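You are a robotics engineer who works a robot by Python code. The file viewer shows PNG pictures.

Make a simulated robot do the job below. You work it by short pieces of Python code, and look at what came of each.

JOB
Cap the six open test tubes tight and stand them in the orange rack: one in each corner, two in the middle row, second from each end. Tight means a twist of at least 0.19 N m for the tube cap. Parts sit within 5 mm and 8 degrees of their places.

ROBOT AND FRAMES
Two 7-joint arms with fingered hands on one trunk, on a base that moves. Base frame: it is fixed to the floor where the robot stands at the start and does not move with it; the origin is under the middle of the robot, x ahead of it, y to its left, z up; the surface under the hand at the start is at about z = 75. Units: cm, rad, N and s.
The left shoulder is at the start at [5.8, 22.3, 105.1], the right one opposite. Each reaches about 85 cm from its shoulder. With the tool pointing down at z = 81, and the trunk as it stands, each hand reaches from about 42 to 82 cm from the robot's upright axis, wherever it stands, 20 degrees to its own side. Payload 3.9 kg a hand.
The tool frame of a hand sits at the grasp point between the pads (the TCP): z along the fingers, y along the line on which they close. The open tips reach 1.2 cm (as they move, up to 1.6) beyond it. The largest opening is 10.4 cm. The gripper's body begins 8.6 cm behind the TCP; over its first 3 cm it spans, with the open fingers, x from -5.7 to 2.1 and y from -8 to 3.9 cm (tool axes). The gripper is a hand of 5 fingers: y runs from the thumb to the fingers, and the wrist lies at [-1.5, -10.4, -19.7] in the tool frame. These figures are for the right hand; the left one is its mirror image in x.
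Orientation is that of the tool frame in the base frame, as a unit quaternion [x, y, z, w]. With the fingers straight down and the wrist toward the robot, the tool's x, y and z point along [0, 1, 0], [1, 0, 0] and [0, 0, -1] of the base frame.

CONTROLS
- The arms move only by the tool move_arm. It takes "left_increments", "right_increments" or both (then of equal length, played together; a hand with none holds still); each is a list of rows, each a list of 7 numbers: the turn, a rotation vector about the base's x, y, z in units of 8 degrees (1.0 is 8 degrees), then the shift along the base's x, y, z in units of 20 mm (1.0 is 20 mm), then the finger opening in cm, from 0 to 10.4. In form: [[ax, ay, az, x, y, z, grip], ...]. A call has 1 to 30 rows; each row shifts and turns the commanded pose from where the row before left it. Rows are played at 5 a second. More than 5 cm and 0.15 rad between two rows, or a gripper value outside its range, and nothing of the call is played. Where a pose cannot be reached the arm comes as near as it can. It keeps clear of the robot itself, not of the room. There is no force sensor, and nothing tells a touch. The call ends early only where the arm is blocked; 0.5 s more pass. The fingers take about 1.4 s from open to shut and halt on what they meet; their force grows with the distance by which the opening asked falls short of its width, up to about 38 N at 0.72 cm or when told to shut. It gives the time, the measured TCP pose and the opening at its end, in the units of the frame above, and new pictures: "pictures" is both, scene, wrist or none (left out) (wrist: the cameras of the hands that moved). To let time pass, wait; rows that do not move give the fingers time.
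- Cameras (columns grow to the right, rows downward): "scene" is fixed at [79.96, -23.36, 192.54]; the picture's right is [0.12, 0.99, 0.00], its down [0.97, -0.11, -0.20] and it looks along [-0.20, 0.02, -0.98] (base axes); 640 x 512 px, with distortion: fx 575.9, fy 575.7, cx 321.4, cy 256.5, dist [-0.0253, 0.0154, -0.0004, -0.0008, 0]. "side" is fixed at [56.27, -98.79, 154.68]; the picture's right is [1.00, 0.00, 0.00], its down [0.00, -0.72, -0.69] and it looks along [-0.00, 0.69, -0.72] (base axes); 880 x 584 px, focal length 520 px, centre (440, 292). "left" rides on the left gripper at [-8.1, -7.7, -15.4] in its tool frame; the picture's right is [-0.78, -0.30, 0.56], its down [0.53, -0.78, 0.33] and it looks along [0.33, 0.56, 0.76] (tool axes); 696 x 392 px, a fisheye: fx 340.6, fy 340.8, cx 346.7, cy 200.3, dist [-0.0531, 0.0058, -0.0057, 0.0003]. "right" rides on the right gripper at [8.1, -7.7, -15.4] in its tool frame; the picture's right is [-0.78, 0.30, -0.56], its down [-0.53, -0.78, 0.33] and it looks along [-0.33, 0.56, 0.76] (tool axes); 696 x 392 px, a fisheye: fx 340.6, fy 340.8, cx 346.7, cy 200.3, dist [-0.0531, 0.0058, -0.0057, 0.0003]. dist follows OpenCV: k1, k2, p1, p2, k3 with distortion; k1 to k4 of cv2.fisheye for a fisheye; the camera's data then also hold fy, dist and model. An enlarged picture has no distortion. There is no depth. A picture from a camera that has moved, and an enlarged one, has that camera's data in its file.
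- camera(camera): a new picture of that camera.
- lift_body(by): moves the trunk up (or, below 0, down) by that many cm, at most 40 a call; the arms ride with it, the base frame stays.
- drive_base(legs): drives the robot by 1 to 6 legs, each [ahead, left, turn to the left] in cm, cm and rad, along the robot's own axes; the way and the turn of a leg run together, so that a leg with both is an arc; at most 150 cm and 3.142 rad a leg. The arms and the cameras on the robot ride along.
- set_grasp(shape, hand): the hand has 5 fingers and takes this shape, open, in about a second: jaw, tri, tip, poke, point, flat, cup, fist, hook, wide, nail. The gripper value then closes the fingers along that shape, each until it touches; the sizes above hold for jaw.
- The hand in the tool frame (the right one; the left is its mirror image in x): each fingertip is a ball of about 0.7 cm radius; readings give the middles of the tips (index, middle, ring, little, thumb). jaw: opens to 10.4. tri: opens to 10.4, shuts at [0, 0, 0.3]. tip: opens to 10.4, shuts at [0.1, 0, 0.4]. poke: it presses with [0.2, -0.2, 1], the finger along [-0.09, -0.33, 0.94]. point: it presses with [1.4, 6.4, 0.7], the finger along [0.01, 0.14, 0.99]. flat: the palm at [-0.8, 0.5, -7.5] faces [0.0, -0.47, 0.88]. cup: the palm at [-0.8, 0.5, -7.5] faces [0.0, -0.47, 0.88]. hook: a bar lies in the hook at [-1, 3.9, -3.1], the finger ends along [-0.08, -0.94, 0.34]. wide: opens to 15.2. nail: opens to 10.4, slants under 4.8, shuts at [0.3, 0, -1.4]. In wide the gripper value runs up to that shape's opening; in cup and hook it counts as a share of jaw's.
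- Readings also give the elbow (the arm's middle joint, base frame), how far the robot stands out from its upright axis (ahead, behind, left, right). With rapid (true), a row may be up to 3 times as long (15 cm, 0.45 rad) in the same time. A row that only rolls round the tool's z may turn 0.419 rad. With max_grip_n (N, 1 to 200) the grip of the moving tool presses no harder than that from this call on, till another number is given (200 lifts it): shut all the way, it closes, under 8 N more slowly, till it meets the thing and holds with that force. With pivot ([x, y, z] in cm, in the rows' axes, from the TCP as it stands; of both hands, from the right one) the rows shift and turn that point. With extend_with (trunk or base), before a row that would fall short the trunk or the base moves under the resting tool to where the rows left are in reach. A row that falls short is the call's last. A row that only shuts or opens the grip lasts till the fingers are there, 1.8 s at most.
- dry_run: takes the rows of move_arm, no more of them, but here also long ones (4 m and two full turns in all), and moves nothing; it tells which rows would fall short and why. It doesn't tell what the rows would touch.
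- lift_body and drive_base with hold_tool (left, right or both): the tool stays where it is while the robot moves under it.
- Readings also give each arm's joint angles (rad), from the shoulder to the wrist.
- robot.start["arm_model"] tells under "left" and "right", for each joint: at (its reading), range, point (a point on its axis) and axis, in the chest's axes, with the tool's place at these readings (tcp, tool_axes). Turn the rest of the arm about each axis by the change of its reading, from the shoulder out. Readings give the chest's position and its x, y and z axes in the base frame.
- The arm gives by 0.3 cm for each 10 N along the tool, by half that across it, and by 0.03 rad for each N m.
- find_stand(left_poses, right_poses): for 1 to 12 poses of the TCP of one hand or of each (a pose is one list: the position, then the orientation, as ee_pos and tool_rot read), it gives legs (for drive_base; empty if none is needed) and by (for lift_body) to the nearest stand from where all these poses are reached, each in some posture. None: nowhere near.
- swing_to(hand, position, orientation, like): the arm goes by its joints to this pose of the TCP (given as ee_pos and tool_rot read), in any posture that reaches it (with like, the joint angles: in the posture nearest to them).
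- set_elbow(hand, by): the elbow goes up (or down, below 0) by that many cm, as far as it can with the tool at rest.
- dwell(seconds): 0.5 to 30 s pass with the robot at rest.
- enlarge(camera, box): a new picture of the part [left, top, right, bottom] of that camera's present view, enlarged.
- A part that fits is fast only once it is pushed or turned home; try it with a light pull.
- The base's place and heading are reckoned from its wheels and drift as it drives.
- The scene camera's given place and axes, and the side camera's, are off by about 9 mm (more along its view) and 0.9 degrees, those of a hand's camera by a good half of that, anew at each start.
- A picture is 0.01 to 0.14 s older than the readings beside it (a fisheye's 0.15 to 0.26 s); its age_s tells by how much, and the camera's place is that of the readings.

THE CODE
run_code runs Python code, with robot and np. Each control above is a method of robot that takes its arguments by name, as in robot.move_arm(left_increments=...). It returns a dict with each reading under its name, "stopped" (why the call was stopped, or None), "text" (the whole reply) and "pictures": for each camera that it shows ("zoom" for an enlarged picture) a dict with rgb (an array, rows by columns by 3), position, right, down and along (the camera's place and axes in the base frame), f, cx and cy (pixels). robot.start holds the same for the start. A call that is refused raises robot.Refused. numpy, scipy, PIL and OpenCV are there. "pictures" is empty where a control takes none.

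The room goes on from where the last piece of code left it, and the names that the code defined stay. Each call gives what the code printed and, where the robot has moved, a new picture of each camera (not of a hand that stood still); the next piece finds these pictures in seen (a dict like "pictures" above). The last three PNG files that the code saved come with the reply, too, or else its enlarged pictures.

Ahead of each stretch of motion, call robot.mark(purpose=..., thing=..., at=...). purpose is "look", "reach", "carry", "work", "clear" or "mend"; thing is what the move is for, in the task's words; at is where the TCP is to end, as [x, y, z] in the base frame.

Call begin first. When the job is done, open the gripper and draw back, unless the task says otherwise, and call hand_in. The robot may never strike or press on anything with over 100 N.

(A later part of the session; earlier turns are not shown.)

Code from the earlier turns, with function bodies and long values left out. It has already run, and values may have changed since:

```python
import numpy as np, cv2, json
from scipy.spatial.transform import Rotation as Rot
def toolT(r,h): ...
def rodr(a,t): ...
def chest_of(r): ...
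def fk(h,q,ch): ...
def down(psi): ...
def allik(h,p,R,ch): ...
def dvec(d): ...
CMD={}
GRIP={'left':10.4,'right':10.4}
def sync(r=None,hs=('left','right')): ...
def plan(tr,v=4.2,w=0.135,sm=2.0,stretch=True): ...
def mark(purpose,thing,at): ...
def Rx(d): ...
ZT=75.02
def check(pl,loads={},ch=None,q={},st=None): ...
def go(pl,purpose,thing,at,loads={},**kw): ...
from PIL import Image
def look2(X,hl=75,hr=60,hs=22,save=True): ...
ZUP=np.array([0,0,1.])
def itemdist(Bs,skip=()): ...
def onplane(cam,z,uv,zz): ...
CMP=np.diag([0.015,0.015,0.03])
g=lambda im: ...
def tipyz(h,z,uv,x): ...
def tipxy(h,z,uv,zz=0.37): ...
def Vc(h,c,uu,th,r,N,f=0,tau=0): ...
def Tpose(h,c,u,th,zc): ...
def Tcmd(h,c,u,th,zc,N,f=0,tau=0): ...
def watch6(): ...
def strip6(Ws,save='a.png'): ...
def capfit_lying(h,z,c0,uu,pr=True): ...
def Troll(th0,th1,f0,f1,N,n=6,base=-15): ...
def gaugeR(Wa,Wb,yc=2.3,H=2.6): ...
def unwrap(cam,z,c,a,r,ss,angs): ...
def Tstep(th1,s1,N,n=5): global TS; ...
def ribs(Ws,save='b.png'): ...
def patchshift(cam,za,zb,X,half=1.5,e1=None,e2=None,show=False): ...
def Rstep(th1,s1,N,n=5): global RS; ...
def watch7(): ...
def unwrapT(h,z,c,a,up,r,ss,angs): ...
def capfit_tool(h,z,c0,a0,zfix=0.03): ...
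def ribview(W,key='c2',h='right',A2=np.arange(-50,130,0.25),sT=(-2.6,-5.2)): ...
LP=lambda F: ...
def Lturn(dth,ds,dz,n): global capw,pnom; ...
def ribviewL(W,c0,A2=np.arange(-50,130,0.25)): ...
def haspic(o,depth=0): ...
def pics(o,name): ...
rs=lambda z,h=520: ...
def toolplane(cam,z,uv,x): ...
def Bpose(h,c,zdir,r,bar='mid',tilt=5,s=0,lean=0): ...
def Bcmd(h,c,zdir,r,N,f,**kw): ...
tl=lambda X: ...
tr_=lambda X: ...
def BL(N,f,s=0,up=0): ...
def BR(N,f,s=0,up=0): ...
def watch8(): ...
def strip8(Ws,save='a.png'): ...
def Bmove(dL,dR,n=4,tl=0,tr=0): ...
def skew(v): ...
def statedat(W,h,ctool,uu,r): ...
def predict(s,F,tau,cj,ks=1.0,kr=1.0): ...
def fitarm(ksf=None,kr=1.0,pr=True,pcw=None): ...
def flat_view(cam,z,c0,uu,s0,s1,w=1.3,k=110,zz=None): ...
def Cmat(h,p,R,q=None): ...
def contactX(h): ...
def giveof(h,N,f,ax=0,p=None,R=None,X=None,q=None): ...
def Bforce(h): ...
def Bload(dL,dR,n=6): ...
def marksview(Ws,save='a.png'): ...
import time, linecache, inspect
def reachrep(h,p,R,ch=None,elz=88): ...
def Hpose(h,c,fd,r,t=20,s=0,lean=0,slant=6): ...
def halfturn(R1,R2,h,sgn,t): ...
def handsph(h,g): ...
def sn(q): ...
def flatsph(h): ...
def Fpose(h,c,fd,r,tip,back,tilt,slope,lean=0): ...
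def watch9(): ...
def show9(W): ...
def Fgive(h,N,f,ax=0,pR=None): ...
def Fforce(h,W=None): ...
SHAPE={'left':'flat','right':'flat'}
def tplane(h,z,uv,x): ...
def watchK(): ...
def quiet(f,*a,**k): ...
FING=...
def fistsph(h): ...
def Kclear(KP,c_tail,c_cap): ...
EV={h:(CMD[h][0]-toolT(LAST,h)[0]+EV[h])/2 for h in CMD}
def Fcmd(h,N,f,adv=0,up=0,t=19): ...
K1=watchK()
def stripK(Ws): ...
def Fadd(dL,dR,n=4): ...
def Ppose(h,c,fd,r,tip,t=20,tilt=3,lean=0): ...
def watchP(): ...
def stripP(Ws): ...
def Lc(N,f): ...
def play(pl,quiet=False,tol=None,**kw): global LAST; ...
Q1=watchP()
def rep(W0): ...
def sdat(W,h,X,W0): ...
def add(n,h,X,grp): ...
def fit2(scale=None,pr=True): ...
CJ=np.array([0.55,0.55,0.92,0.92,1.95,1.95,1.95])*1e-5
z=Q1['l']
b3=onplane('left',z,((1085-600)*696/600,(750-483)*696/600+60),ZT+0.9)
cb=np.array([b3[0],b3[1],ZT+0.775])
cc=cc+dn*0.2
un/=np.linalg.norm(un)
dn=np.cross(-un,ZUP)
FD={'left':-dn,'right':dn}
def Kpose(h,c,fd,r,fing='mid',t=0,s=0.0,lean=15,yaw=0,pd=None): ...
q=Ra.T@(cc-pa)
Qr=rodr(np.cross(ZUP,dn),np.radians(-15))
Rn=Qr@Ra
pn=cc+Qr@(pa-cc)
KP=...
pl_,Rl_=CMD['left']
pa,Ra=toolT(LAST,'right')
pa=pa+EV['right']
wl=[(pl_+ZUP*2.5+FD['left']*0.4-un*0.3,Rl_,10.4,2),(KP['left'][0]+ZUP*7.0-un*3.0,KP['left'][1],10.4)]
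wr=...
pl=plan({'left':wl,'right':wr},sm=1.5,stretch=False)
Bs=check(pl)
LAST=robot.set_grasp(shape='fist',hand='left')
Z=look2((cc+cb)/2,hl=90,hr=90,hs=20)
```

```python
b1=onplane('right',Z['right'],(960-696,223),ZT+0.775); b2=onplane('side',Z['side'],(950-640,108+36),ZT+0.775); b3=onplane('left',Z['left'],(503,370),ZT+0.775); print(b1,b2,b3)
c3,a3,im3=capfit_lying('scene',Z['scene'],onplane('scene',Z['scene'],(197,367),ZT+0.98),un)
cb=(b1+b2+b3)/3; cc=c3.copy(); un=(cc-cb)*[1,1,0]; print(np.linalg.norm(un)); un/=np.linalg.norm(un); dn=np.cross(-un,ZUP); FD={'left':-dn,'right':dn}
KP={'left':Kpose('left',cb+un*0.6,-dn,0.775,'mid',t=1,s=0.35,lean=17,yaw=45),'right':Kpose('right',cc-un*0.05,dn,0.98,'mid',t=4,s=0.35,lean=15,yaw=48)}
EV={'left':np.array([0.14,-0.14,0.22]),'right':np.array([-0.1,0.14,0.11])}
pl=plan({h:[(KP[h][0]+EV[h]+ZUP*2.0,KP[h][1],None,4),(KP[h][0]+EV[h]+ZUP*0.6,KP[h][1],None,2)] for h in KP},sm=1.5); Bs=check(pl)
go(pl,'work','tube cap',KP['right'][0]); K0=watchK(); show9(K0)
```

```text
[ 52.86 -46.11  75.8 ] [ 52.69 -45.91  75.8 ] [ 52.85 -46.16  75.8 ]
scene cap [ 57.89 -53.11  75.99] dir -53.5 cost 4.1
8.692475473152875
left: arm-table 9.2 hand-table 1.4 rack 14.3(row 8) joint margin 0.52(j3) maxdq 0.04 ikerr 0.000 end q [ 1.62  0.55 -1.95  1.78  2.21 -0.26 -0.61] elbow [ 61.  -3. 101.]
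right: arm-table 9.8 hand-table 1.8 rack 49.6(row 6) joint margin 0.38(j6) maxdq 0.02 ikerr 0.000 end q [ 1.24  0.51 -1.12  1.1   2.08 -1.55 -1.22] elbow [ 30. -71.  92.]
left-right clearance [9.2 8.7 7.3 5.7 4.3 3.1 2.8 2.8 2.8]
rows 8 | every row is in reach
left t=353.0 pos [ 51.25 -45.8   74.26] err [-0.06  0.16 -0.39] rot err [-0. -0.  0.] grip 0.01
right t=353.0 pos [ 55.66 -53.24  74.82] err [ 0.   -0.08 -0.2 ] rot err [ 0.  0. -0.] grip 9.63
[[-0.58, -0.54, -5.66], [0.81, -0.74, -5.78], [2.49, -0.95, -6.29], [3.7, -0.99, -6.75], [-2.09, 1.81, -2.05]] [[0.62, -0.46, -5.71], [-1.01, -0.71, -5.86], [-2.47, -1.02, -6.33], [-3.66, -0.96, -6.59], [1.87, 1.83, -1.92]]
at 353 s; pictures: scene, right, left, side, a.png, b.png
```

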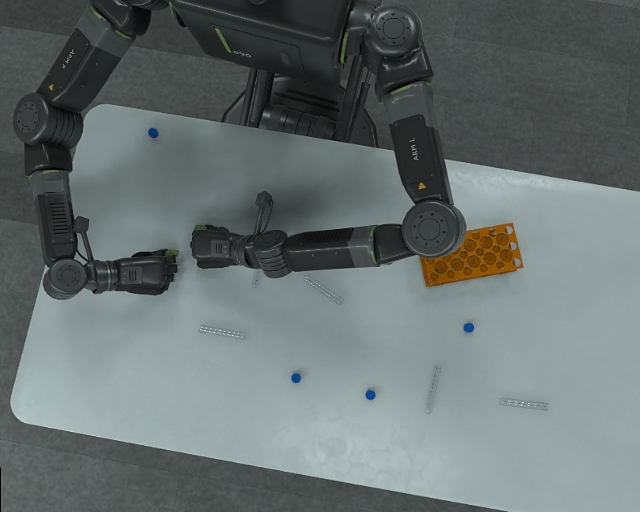

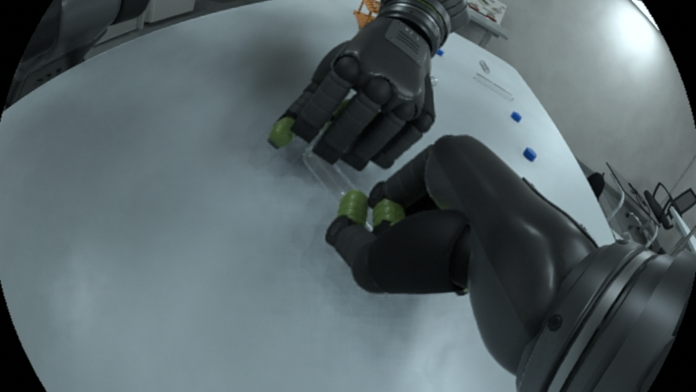

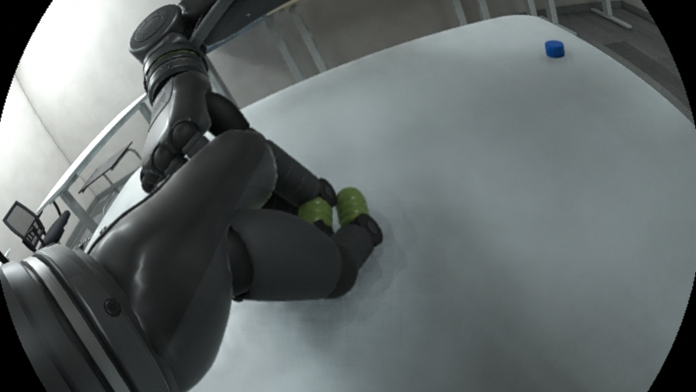

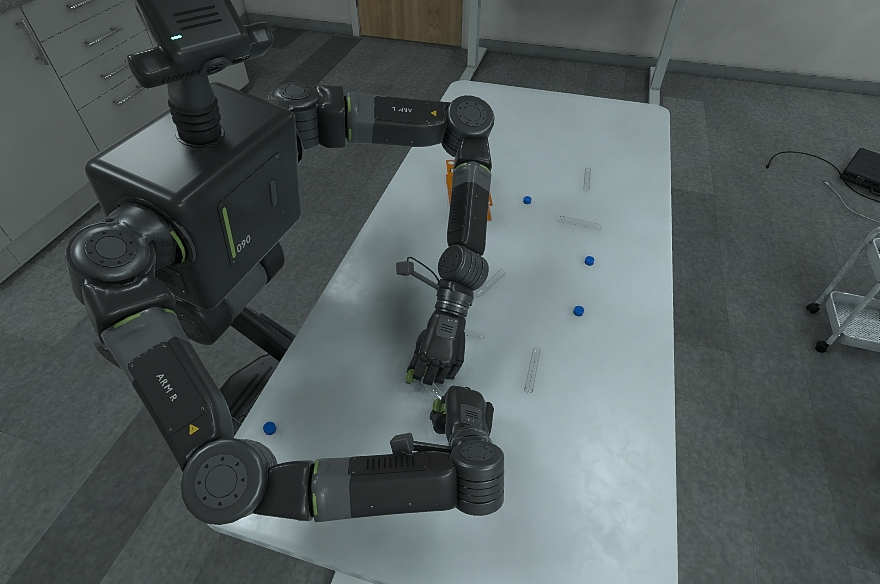

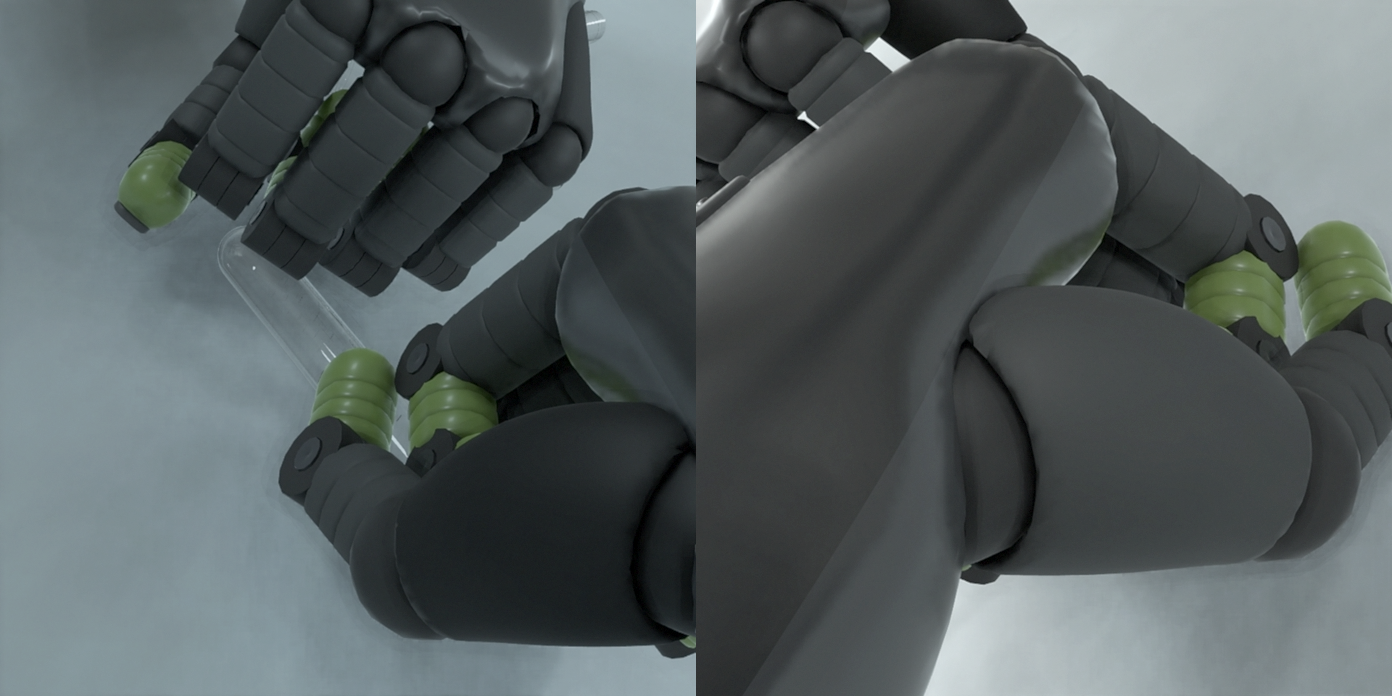

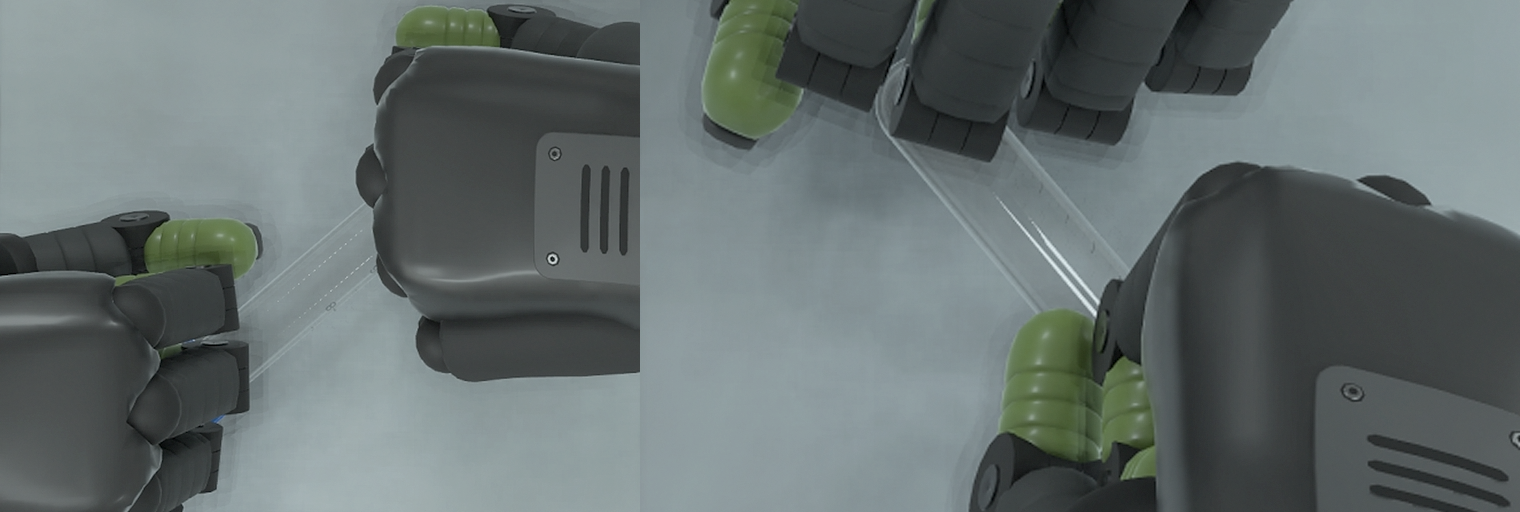

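```python
EV={h:(CMD[h][0]-toolT(LAST,h)[0]+EV[h])/2 for h in CMD}; ER={h:Rot.from_matrix(CMD[h][1]@toolT(LAST,h)[1].T).as_rotvec() for h in CMD}; print(EV,ER)
KP={'left':Kpose('left',cb+un*0.8,-dn,0.775,'mid',t=1,s=0.35,lean=17,yaw=45),'right':Kpose('right',cc-un*0.15,dn,0.98,'mid',t=4,s=0.35,lean=15,yaw=48)}
FP=dict(KP); FX={h:KP[h][2] for h in KP}; CF={'left':0.003,'right':0.003}
pl=plan({'left':[Fcmd('left',0,0,up=0.15,t=1)+(2,),Fcmd('left',50,0,up=0.15,t=1)+(6,)],'right':[Fcmd('right',0,0,up=0.15,t=4)+(2,),Fcmd('right',34,-1,up=0.15,t=4)+(6,)]},sm=1.0); check(pl)
mark('work','tube cap',pl['right'][-1][0]); play(pl)
K1=watchK()
def rep(W0):
    for h in FP:
        print(Fforce(h)); p,R=toolT(LAST,h); p0,R0=toolT(W0['rd'],h); d_=p+R@R0.T@(FX[h]-p0)-FX[h]; print('   contact moved fwd %.2f axial %.2f up %.2f'%(d_@FD[h],d_@un,d_[2]))
def stripK(Ws):
    w=min(600,1800//len(Ws)); rs=lambda im:cv2.resize(g(im),(w,int(round(im.shape[0]*w/im.shape[1]))),interpolation=cv2.INTER_CUBIC)
    fl=lambda W:np.repeat(np.vstack([flat_view(cam,W[k_],cb,un,0.8,7.5,w=1.4,k=w/6.7)[:,:w] for cam,k_ in(('scene','scene'),('side','side'))])[...,None],3,2)
    im=np.vstack([np.hstack([rs(W['r']['rgb'][130:480,80:520]) for W in Ws]),np.hstack([rs(W['scene']['rgb'][130:470,130:480]) for W in Ws]),np.hstack([fl(W) for W in Ws])]); Image.fromarray(im).save('a.png')
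rep(K0); stripK([K0,K1])
```

```text
{'left': array([ 0.1 , -0.15,  0.3 ]), 'right': array([-0.05,  0.11,  0.15])} {'left': array([ 0.,  0., -0.]), 'right': array([-0., -0.,  0.])}
left: arm-table 6.2 hand-table -1.8 rack 11.7(row 9) joint margin 0.63(j3) maxdq 0.01 ikerr 0.000 end q [ 1.53  0.53 -1.91  1.71  2.2  -0.31 -0.63] elbow [60. -3. 98.]
right: arm-table 7.7 hand-table -0.5 rack 49.6(row 3) joint margin 0.46(j6) maxdq 0.01 ikerr 0.000 end q [ 1.22  0.49 -1.15  1.05  2.07 -1.54 -1.24] elbow [ 30. -70.  91.]
left-right clearance [2.8 2.7 2.6 2.6 2.7 2.8 2.9 3.  3.1 3.2]
left t=355.4 pos [ 51.72 -46.15  74.04] err [ 0.87 -0.7   2.7 ] rot err [-0.06 -0.05  0.01] grip 0.01
right t=355.4 pos [ 56.21 -53.33  74.7 ] err [ 1.11 -0.13  2.06] rot err [ 0.02 -0.05 -0.  ] grip 9.63
time: 355.4
left_ee_pos: [51.72, -46.15, 74.04]
left_tool_rot: [0.975, -0.053, -0.145, 0.162]
left_grip_width: 0.01
left_shape: fist
left_fingertips: [[-0.58, -0.54, -5.66], [0.86, -0.89, -5.84], [2.49, -0.95, -6.29], [3.7, -0.99, -6.75], [-2.09, 1.81, -2.05]]
left_joint angles: [1.576, 0.562, -1.894, 1.766, 2.147, -0.274, -0.595]
left_elbow: [60.37, -2.74, 99.67]
right_ee_pos: [56.21, -53.33, 74.7]
right_tool_rot: [0.083, 0.973, 0.16, -0.141]
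right_grip_width: 9.63
right_shape: fist
right_fingertips: [[0.62, -0.46, -5.71], [-1.03, -0.78, -5.51], [-2.54, -0.9, -6.35], [-3.66, -0.96, -6.59], [1.87, 1.83, -1.92]]
right_joint angles: [1.241, 0.494, -1.112, 1.063, 2.079, -1.552, -1.243]
right_elbow: [30.01, -70.3, 91.69]
left joints allow a turn about the tool's z of: [2.793, -0.698]
right joints allow a turn about the tool's z of: [4.189, -0.698]
trunk travel left (down, up): [-17.6, 21.6]
robot x, y, heading: [14.02, -24.14, -0.389]
stands out: [65.7, 42.4, 45.4, 44.0]
chest position: [16.02, -25.2, 105.56]
chest axes: [[0.9094, -0.3794, -0.1705], [0.385, 0.9229, -0.0002], [0.1574, -0.0654, 0.9854]]
stopped in row 9 (left hand): the arm was blocked; the commanded pose is now the measured one
Traceback (most recent call last):
  File "code250", line 5, in <module>
    mark('work','tube cap',pl['right'][-1][0]); play(pl)
                                                ~~~~^^^^
  File "code244", line 17, in play
    if bad: print(r['text']); raise RuntimeError('move fell short or stopped')
                              ^^^^^^^^^^^^^^^^^^^^^^^^^^^^^^^^^^^^^^^^^^^^^^^^
RuntimeError: move fell short or stopped
at 356 s; pictures: scene, right, left, side
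```

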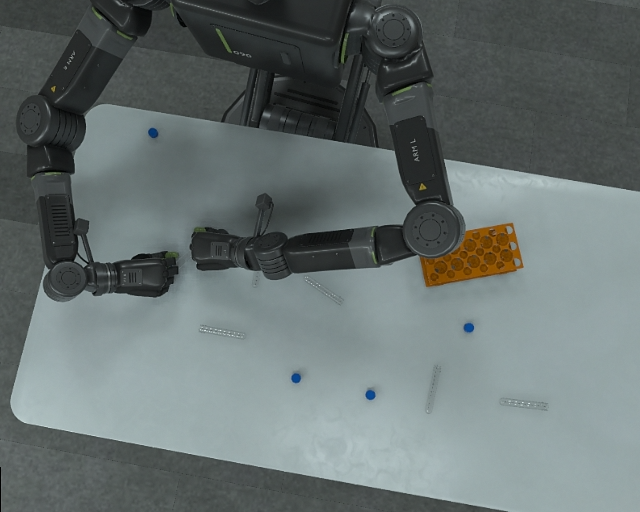

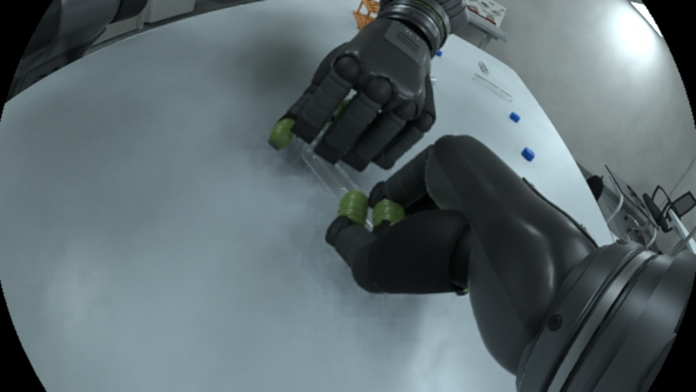

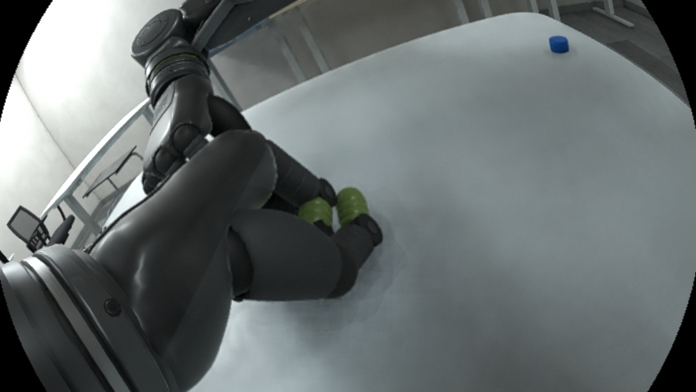

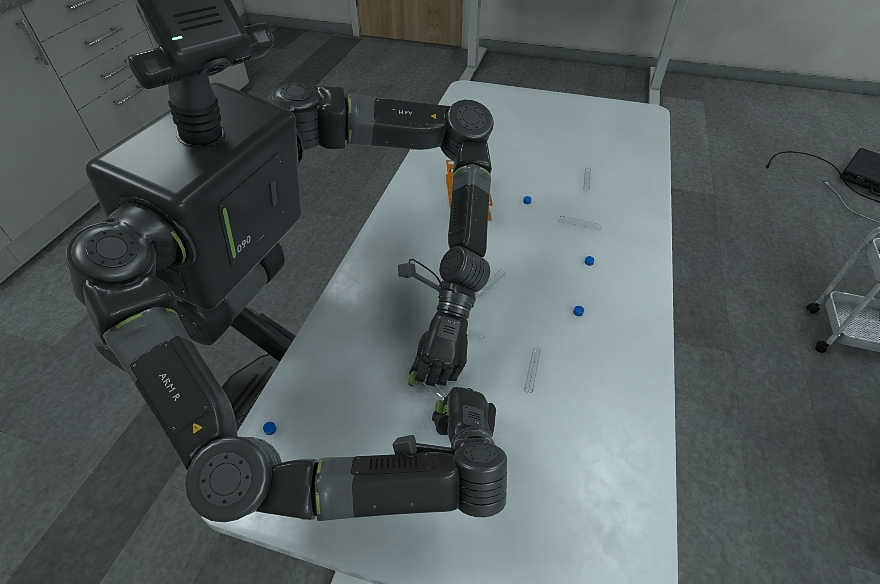

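```python
sync(); K1=watchK()
def errvec(h,p,R,X,F,q,ch):
    _,_,ps,axs=fk(h,q,ch); J=np.vstack([np.cross(axs,p-ps).T,axs.T]); C=J@np.diag(CJ)@J.T; C[:3,:3]+=R@CMP@R.T; C[3:,3:]+=0.0003*np.eye(3)
    return C@np.r_[F,np.cross(X-p,F)]
def stiffrep(h,p,R,X,F,ch,elz=88,mm=0.3,all_=False):
    o=allik(h,p,R,ch)
    if o is None: return None
    Q,mar,el=o; res=[]
    for j in(0,1):
        for k in np.where((mar[0,j]>mm)&(el[:,2]>elz))[0]: e=errvec(h,p,R,X,F,Q[0,j,k],ch); res.append((np.linalg.norm(e[:3]),el[k][2],mar[0,j,k],j,e[:3]))
    if not res: return None
    res.sort(key=lambda a:a[0]); return res if all_ else (res[0],res[-1])
ch=chest_of(LAST); fm=lambda r:'none' if r is None else 'best %.2f (el %.0f m %.2f) worst %.2f (el %.0f)'%(r[0][0],r[0][1],r[0][2],r[1][0],r[1][1])
FL=ZUP*54+dn*15; print('now left',np.linalg.norm(errvec('left',*KP['left'],FL,np.array(LAST['left_joint angles']),ch)[:3]),fm(stiffrep('left',*KP['left'],FL,ch)))
print('right on tail, palm down, natural layout; dist ahead, left of the base')
b0=np.array([14.01,-24.14,0]); f_=dvec(-22); u_=dvec(68)
for dz in(0,10):
  ch2=(ch[0]+[0,0,dz],ch[1])
  for a in(28,34,40,46):
    for l in(-25,-15,-5):
        c0=b0+f_*a+u_*l+ZUP*(ZT+0.775); s='dz %d a %d l %d'%(dz,a,l)
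        for yw in(45,):
            K_=Kpose('right',c0,f_,0.775,t=1,s=0.35,lean=15,yaw=yw); s+=' push: '+fm(stiffrep('right',*K_,ZUP*54-f_*15,ch2))+' | pull: '+fm(stiffrep('right',*K_,ZUP*54+f_*15,ch2))
        print(s)
```

```text
[[-0.58, -0.54, -5.66], [0.86, -0.89, -5.84], [2.49, -0.95, -6.29], [3.7, -0.99, -6.75], [-2.09, 1.81, -2.05]] [[0.62, -0.46, -5.71], [-1.03, -0.78, -5.51], [-2.54, -0.9, -6.35], [-3.66, -0.96, -6.59], [1.87, 1.83, -1.92]]
now left 3.3526228725844645 best 3.02 (el 105 m 0.36) worst 3.48 (el 89)
right on tail, palm down, natural layout; dist ahead, left of the base
dz 0 a 28 l -25 push: none | pull: none
dz 0 a 28 l -15 push: none | pull: none
dz 0 a 28 l -5 push: none | pull: none
dz 0 a 34 l -25 push: none | pull: none
dz 0 a 34 l -15 push: none | pull: none
dz 0 a 34 l -5 push: none | pull: none
dz 0 a 40 l -25 push: best 2.39 (el 104 m 0.40) worst 2.62 (el 90) | pull: best 2.95 (el 104 m 0.40) worst 3.18 (el 94)
dz 0 a 40 l -15 push: none | pull: none
dz 0 a 40 l -5 push: none | pull: none
dz 0 a 46 l -25 push: best 2.60 (el 103 m 0.54) worst 2.85 (el 90) | pull: best 3.27 (el 103 m 0.54) worst 3.50 (el 94)
dz 0 a 46 l -15 push: best 2.70 (el 104 m 0.37) worst 3.05 (el 94) | pull: best 3.15 (el 104 m 0.37) worst 3.63 (el 94)
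dz 0 a 46 l -5 push: best 2.71 (el 105 m 0.33) worst 3.25 (el 89) | pull: best 3.24 (el 103 m 0.43) worst 3.63 (el 89)
dz 10 a 28 l -25 push: best 2.27 (el 104 m 0.39) worst 2.49 (el 109) | pull: best 2.70 (el 107 m 0.39) worst 3.01 (el 111)
dz 10 a 28 l -15 push: none | pull: none
dz 10 a 28 l -5 push: none | pull: none
dz 10 a 34 l -25 push: best 2.35 (el 104 m 0.49) worst 2.55 (el 110) | pull: best 2.89 (el 107 m 0.49) worst 3.17 (el 111)
dz 10 a 34 l -15 push: best 2.43 (el 107 m 0.36) worst 2.86 (el 101) | pull: best 2.94 (el 105 m 0.36) worst 3.41 (el 98)
dz 10 a 34 l -5 push: best 2.64 (el 104 m 0.33) worst 3.11 (el 92) | pull: best 3.01 (el 104 m 0.33) worst 3.54 (el 89)
dz 10 a 40 l -25 push: best 2.47 (el 105 m 0.32) worst 2.64 (el 92) | pull: best 3.13 (el 107 m 0.63) worst 3.37 (el 98)
dz 10 a 40 l -15 push: best 2.51 (el 108 m 0.37) worst 2.94 (el 101) | pull: best 3.17 (el 104 m 0.51) worst 3.63 (el 98)
dz 10 a 40 l -5 push: best 2.66 (el 105 m 0.40) worst 3.19 (el 92) | pull: best 3.21 (el 105 m 0.40) worst 3.72 (el 90)
dz 10 a 46 l -25 push: best 2.63 (el 105 m 0.80) worst 2.82 (el 92) | pull: best 3.40 (el 107 m 0.80) worst 3.64 (el 96)
dz 10 a 46 l -15 push: best 2.69 (el 106 m 0.68) worst 3.03 (el 104) | pull: best 3.61 (el 106 m 0.68) worst 3.87 (el 101)
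dz 10 a 46 l -5 push: best 2.70 (el 107 m 0.36) worst 3.30 (el 94) | pull: best 3.44 (el 104 m 0.57) worst 3.94 (el 92)
at 356 s; pictures: 1123_zoom.png, 1124_zoom.png, 1125_zoom.png
```

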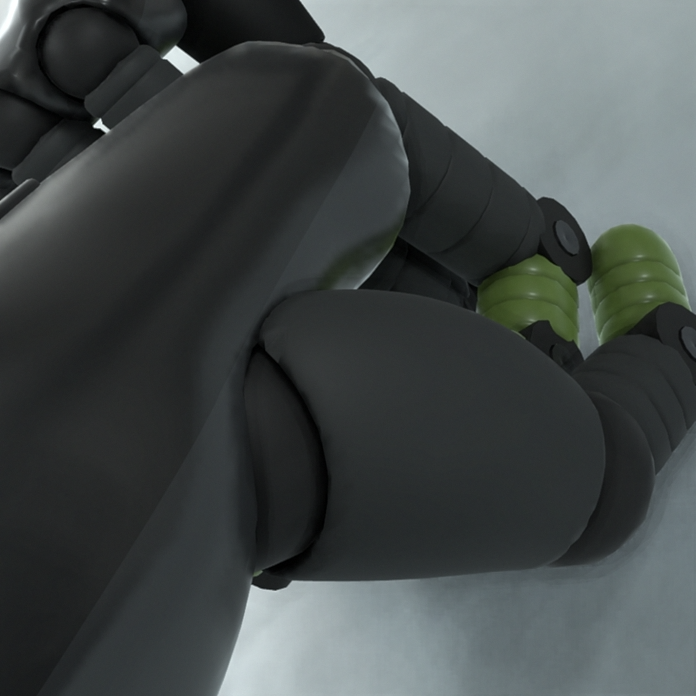

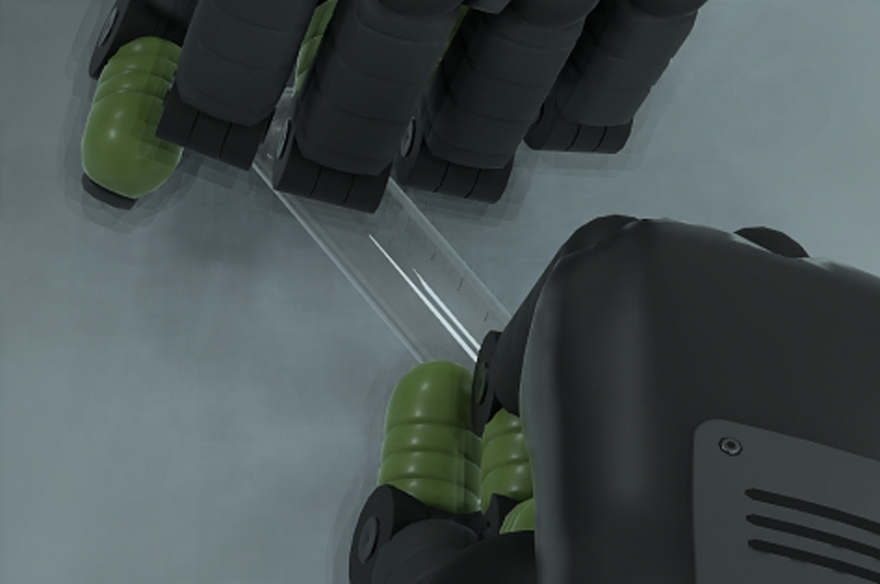

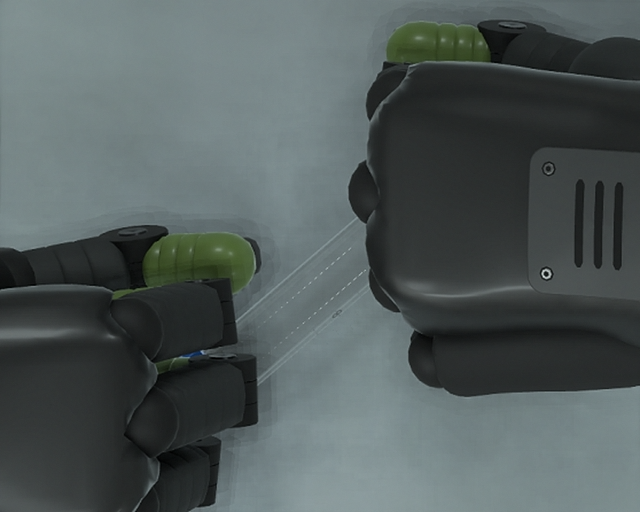

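```python
print({h:(toolT(LAST,h)[0]-KP[h][0]).round(2) for h in KP})
pl=plan({'left':[Fcmd('left',34,0,up=0.2,t=1)+(5,)],'right':[Fcmd('right',32,-1,up=0.3,t=4)+(5,)]},sm=1.0)
mark('work','tube cap',pl['right'][-1][0]); play(pl); K2=watchK()
def rep(W0):
    for h in FP:
        print(Fforce(h)); p,R=toolT(LAST,h); p0,R0=toolT(W0['rd'],h); d_=p+R@R0.T@(FX[h]-p0)-FX[h]; print('   contact moved fwd %.2f axial %.2f up %.2f'%(d_@FD[h],d_@un,d_[2]))
def stripK(Ws):
    w=min(600,1800//len(Ws)); rs=lambda im:cv2.resize(g(im),(w,int(round(im.shape[0]*w/im.shape[1]))),interpolation=cv2.INTER_CUBIC)
    fl=lambda W:np.repeat(np.vstack([flat_view(cam,W[k_],cb,un,0.8,7.6,w=1.4,k=w/6.7)[:,:w] for cam,k_ in(('scene','scene'),('side','side'))])[...,None],3,2)
    im=np.vstack([np.hstack([rs(W['r']['rgb'][130:480,80:520]) for W in Ws]),np.hstack([rs(W['scene']['rgb'][130:470,130:480]) for W in Ws]),np.hstack([fl(W) for W in Ws])]); Image.fromarray(im).save('a.png')
rep(K1)
pl=Fadd((0,13,0.1),(0,10,0.1),n=5); print([np.linalg.norm(Fgive(h,34,12)[:3]) for h in FP]); play(pl); K3=watchK(); rep(K2); stripK([K1,K2,K3])
```

```text
{'left': array([ 0.43, -0.17,  0.21]), 'right': array([ 0.51, -0.11,  0.39])}
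left t=357.5 pos [ 51.15 -46.12  74.11] err [ 0.12 -0.45  1.8 ] rot err [-0.02 -0.01 -0.  ] grip 0.01
right t=357.5 pos [ 55.46 -53.21  74.49] err [ 0.32 -0.02  1.57] rot err [ 0.01 -0.03 -0.01] grip 9.63
[[-0.58, -0.54, -5.66], [0.99, -0.66, -5.73], [2.49, -0.95, -6.29], [3.7, -0.99, -6.75], [-2.09, 1.81, -2.05]] [[0.62, -0.46, -5.71], [-0.92, -0.71, -6.04], [-2.54, -0.9, -6.35], [-3.66, -0.96, -6.59], [1.87, 1.83, -1.92]]
left N 33 push -5 axial 5 | give [ 0.22 -0.6   2.1 ] [-20. -14.  -1.] resid [ 0.5 -0.4 -1.5 -0.9 -2.8 -0.1] | real-plan [-0.14 -0.14  0.28] [ 8. 11. -4.]
   contact moved fwd 0.44 axial -0.27 up 0.02
right N 29 push 1 axial 0 | give [0.27 0.09 1.72] [  9. -26.  -6.] resid [ 1.3 -0.6 -1.4  1.  -1.6  1.3] | real-plan [-0.24  0.01  0.18] [-6. 10. -8.]
   contact moved fwd -0.49 axial -0.53 up -0.24
[np.float64(2.1497760931044074), np.float64(1.7559036285188094)]
left t=359.0 pos [ 50.86 -46.34  74.09] err [ 0.52 -0.39  1.79] rot err [-0.01 -0.02  0.01] grip 0.01
right t=359.0 pos [ 55.5  -53.21  74.48] err [ 0.02 -0.32  1.45] rot err [ 0.01 -0.03 -0.01] grip 9.63
[[-0.58, -0.54, -5.66], [0.93, -0.82, -5.99], [2.49, -0.95, -6.29], [3.7, -0.99, -6.75], [-2.09, 1.81, -2.05]] [[0.62, -0.46, -5.71], [-0.94, -0.61, -5.86], [-2.54, -0.9, -6.35], [-3.66, -0.96, -6.59], [1.87, 1.83, -1.92]]
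left N 31 push 2 axial 8 | give [ 0.62 -0.54  2.1 ] [-11. -16.  10.] resid [ 0.6 -0.6 -1.9 -2.4 -2.3 -0.9] | real-plan [-0.43 -0.36  0.26] [22.  5. -7.]
   contact moved fwd 0.40 axial 0.03 up -0.02
right N 30 push 13 axial 0 | give [-0.03 -0.21  1.61] [ 12. -30. -10.] resid [ 1.1 -0.7 -1.2  0.8 -1.4  1.3] | real-plan [-0.2   0.01  0.17] [-4.  8. -9.]
   contact moved fwd 0.02 axial 0.03 up -0.00
at 359 s; pictures: scene, right, left, side, a.png
```

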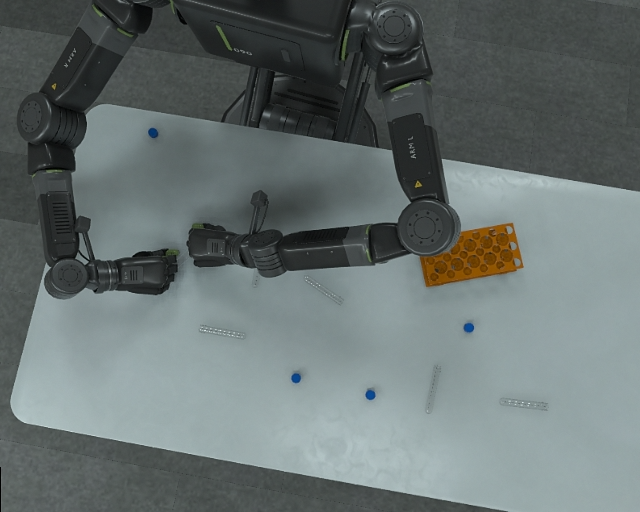

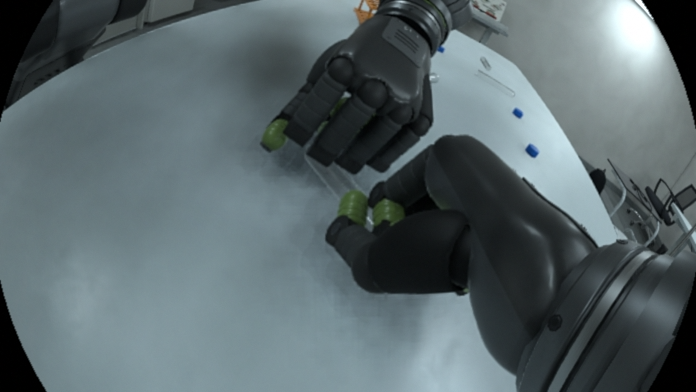

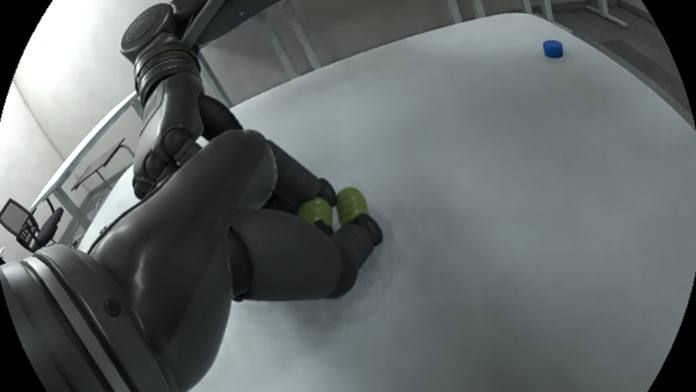

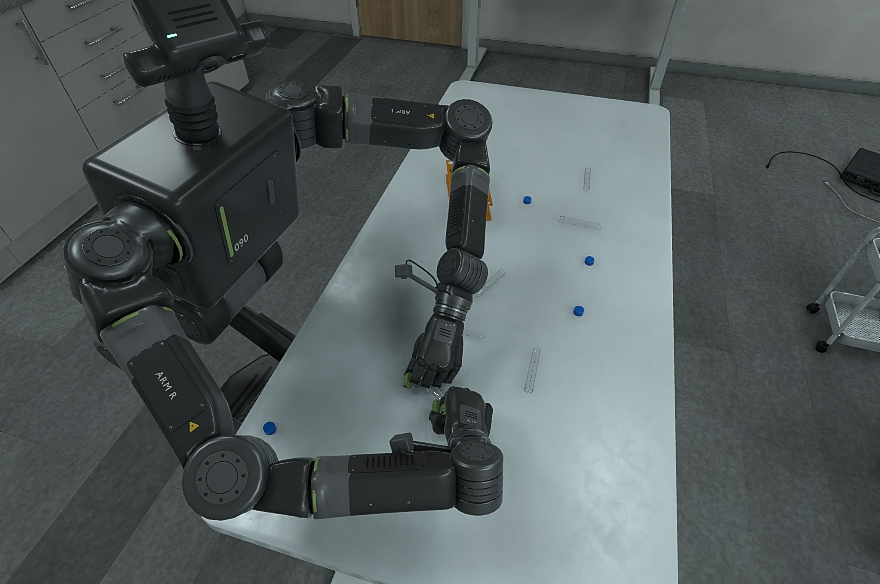

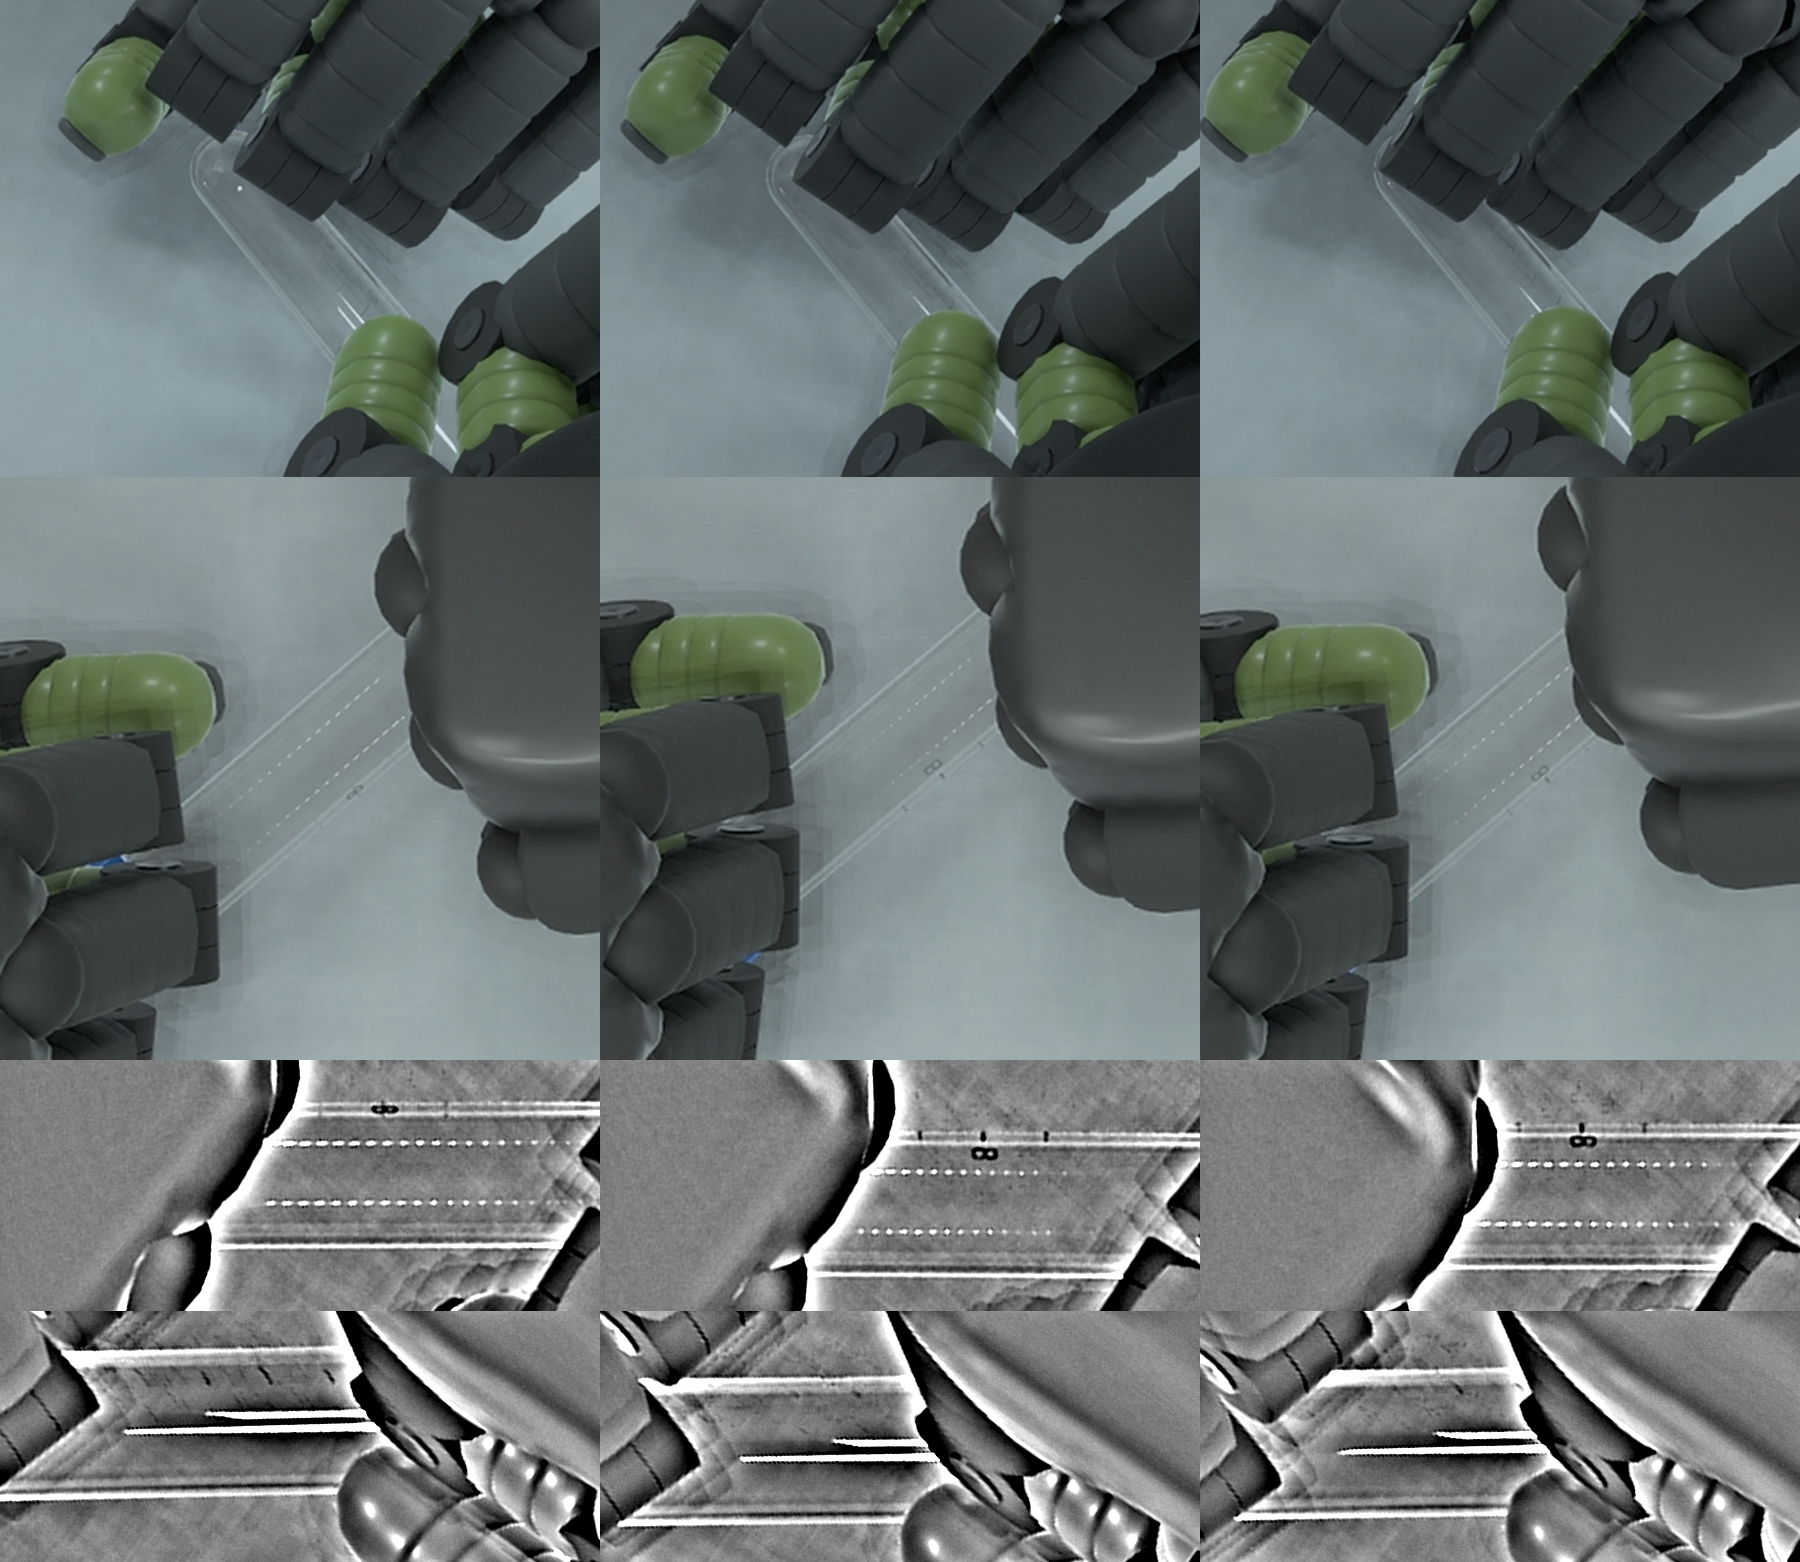

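```python
def Gpose(h,c,u,r,psi,pd,t=0,s=0.0,lean=15,fing='mid'):
    sg=1 if h=='right' else -1; sl=np.radians(20); ax=np.array([0,np.cos(sl),np.sin(sl)]); F_=FING[fing]
    Q=rodr(np.cross(ZUP,pd),np.radians(t)); n=Q@ZUP; R=Q@down(psi)@Rx(-20)@rodr(ax,np.radians(lean*sg))
    return c+n*(r+F_[4])-R@((np.array(F_[1])+F_[2])/2*[sg,1,1]+ax*s),R,c+n*r
def handclear(h,p,R,c0,c1,oncap):
    S=fistsph(h); W_=p+S[:,:3]@R.T; u_=(c1-c0)/np.linalg.norm(c1-c0); al=(W_-c0)@u_; rad=np.linalg.norm(np.cross(W_-c0,u_),axis=1)
    dt=np.hypot(rad,al-np.clip(al,0,8.8))-0.775-S[:,3]; dc=np.hypot(np.maximum(rad-0.98,0),np.maximum(abs(al-8.8)-0.56,0))-S[:,3]; oth=np.r_[0:10,20:len(S)]
    return (min(dt[oth].min(),dc[oth].min()) if oncap else min(dt[40:].min()+0.1,dc.min(),dt[oth].min()+0.3)),np.c_[W_,S[:,3]]
ch=chest_of(LAST); out=[]; t0=time.time()
for dz in(0,8):
  ch2=(ch[0]+[0,0,dz],ch[1])
  for a,l in((40,0),(46,0),(42,-10),(42,10),(35,0)):
    m=b0+f_*a+u_*l+ZUP*(ZT+0.88)
    for d_ in range(-180,180,30):
        uu=dvec(d_-22); dd=np.cross(-uu,ZUP); c0=m-uu*4.4-ZUP*0.1; c1=m+uu*4.4+ZUP*0.1; opt={}
        for h in('left','right'):
            for role in('tail','cap'):
                L_=[]
                for cross in(45,90,135,225,270,315):
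                    psi=d_-22+cross; rel=((psi+22+180)%360-180)*(1 if h=='right' else -1)
                    if not -30<=rel<=120: continue
                    K_=Gpose(h,c0+uu*0.6,uu,0.775,psi,-dd) if role=='tail' else Gpose(h,c1,uu,0.98,psi,dd)
                    cl,W_=handclear(h,K_[0],K_[1],c0,c1,role=='cap')
                    if cl<0.12: continue
                    r=stiffrep(h,*K_,ZUP*52+dd*15 if role=='tail' else ZUP*40-dd*11.5,ch2,elz=92,mm=0.25)
                    if r: L_.append((r[0][0],r[1][0],rel,r[0][1],r[0][2],W_))
                opt[h,role]=L_
        for ht,hc in(('left','right'),('right','left')):
            for A_ in opt[ht,'tail']:
                for B_ in opt[hc,'cap']:
                    gap=(np.linalg.norm(A_[5][:,None,:3]-B_[5][None,:,:3],axis=2)-A_[5][:,None,3]-B_[5][None,:,3]).min()
                    if gap>0.3: out.append((max(A_[0],B_[0]),dz,a,l,d_,ht,A_[:5],B_[:5],gap))
out.sort(key=lambda o:o[0]); print(len(out),time.time()-t0)
for o in out[:28]: print('%.2f dz %d a %d l %d dir %d tail:%s'%o[:6],'err %.2f..%.2f yaw %d el %.0f m %.2f |'%o[6],'cap err %.2f..%.2f yaw %d el %.0f m %.2f'%o[7],'gap %.1f'%o[8])
```

```text
168 10.442780017852783
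2.31 dz 8 a 35 l 0 dir 150 tail:right err 2.31..2.55 yaw 105 el 109 m 0.25 | cap err 1.82..2.00 yaw 120 el 108 m 0.31 gap 1.3
2.31 dz 8 a 35 l 0 dir 150 tail:right err 2.31..2.55 yaw 105 el 109 m 0.25 | cap err 1.91..2.24 yaw 75 el 105 m 0.26 gap 2.5
2.34 dz 0 a 35 l 0 dir 150 tail:right err 2.34..2.52 yaw 105 el 106 m 0.34 | cap err 1.79..1.93 yaw 120 el 106 m 0.31 gap 1.3
2.34 dz 0 a 35 l 0 dir 120 tail:right err 2.34..2.60 yaw 75 el 103 m 0.42 | cap err 1.94..2.11 yaw 105 el 107 m 0.26 gap 2.5
2.35 dz 0 a 35 l 0 dir -30 tail:left err 2.35..2.53 yaw 120 el 106 m 0.32 | cap err 1.79..1.95 yaw 105 el 107 m 0.25 gap 1.1
2.36 dz 0 a 35 l 0 dir 60 tail:right err 2.36..2.50 yaw 105 el 105 m 0.38 | cap err 2.07..2.40 yaw 75 el 105 m 0.30 gap 2.4
2.38 dz 8 a 35 l 0 dir 120 tail:right err 2.38..2.64 yaw 75 el 104 m 0.57 | cap err 2.00..2.22 yaw 105 el 109 m 0.28 gap 2.5
2.38 dz 8 a 35 l 0 dir -30 tail:left err 2.38..2.62 yaw 120 el 108 m 0.31 | cap err 1.78..1.98 yaw 105 el 109 m 0.26 gap 1.1
2.40 dz 8 a 42 l -10 dir 150 tail:right err 2.40..2.61 yaw 105 el 108 m 0.30 | cap err 1.99..2.19 yaw 120 el 108 m 0.30 gap 1.3
2.40 dz 8 a 42 l -10 dir 150 tail:right err 2.40..2.61 yaw 105 el 108 m 0.30 | cap err 2.14..2.50 yaw 75 el 105 m 0.45 gap 2.5
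2.41 dz 8 a 40 l 0 dir 150 tail:right err 2.41..2.66 yaw 105 el 108 m 0.29 | cap err 1.91..2.10 yaw 120 el 109 m 0.26 gap 1.3
2.41 dz 8 a 40 l 0 dir 150 tail:right err 2.41..2.66 yaw 105 el 108 m 0.29 | cap err 2.03..2.34 yaw 75 el 106 m 0.44 gap 2.5
2.41 dz 0 a 35 l 0 dir 30 tail:right err 2.41..2.86 yaw 75 el 104 m 0.27 | cap err 2.18..2.32 yaw 105 el 106 m 0.32 gap 2.4
2.43 dz 0 a 35 l 0 dir 30 tail:right err 2.43..2.58 yaw 120 el 107 m 0.25 | cap err 2.18..2.32 yaw 105 el 106 m 0.32 gap 1.1
2.44 dz 0 a 42 l -10 dir 120 tail:right err 2.44..2.63 yaw 75 el 105 m 0.32 | cap err 2.20..2.40 yaw 105 el 107 m 0.31 gap 2.5
2.44 dz 0 a 42 l -10 dir 120 tail:right err 2.44..2.63 yaw 75 el 105 m 0.32 | cap err 2.08..2.27 yaw 15 el 106 m 0.29 gap 0.7
2.44 dz 8 a 42 l -10 dir 120 tail:right err 2.44..2.65 yaw 75 el 109 m 0.30 | cap err 2.22..2.46 yaw 105 el 109 m 0.28 gap 2.5
2.44 dz 8 a 42 l -10 dir 120 tail:right err 2.44..2.65 yaw 75 el 109 m 0.30 | cap err 2.13..2.37 yaw 15 el 105 m 0.27 gap 0.7
2.44 dz 0 a 40 l 0 dir 120 tail:right err 2.44..2.69 yaw 75 el 105 m 0.37 | cap err 2.10..2.27 yaw 105 el 106 m 0.30 gap 2.5
2.45 dz 0 a 40 l 0 dir 150 tail:right err 2.45..2.68 yaw 105 el 106 m 0.29 | cap err 1.90..2.06 yaw 120 el 107 m 0.26 gap 1.3
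2.45 dz 0 a 40 l 0 dir 150 tail:right err 2.45..2.68 yaw 105 el 106 m 0.29 | cap err 1.94..2.24 yaw 75 el 105 m 0.31 gap 2.5
2.46 dz 0 a 42 l -10 dir 60 tail:right err 2.46..2.55 yaw 105 el 106 m 0.28 | cap err 2.41..2.76 yaw 75 el 106 m 0.35 gap 2.4
2.46 dz 8 a 42 l -10 dir 90 tail:right err 2.46..2.91 yaw 45 el 108 m 0.34 | cap err 2.44..2.66 yaw 45 el 106 m 0.32 gap 0.7
2.48 dz 0 a 46 l 0 dir 30 tail:right err 2.47..2.54 yaw -15 el 108 m 0.25 | cap err 2.48..2.58 yaw 105 el 105 m 0.32 gap 0.7
2.48 dz 0 a 42 l -10 dir 150 tail:right err 2.48..2.65 yaw 105 el 105 m 0.34 | cap err 1.99..2.17 yaw 120 el 107 m 0.27 gap 1.3
2.48 dz 0 a 42 l -10 dir 150 tail:right err 2.48..2.65 yaw 105 el 105 m 0.34 | cap err 2.08..2.41 yaw 75 el 104 m 0.41 gap 2.5
2.48 dz 8 a 42 l 10 dir 150 tail:right err 2.48..2.78 yaw 105 el 107 m 0.32 | cap err 1.92..2.07 yaw 120 el 110 m 0.25 gap 1.3
2.48 dz 8 a 42 l 10 dir 150 tail:right err 2.48..2.78 yaw 105 el 107 m 0.32 | cap err 2.04..2.28 yaw 75 el 108 m 0.36 gap 2.5
at 359 s; pictures: none, as the robot has not moved
```

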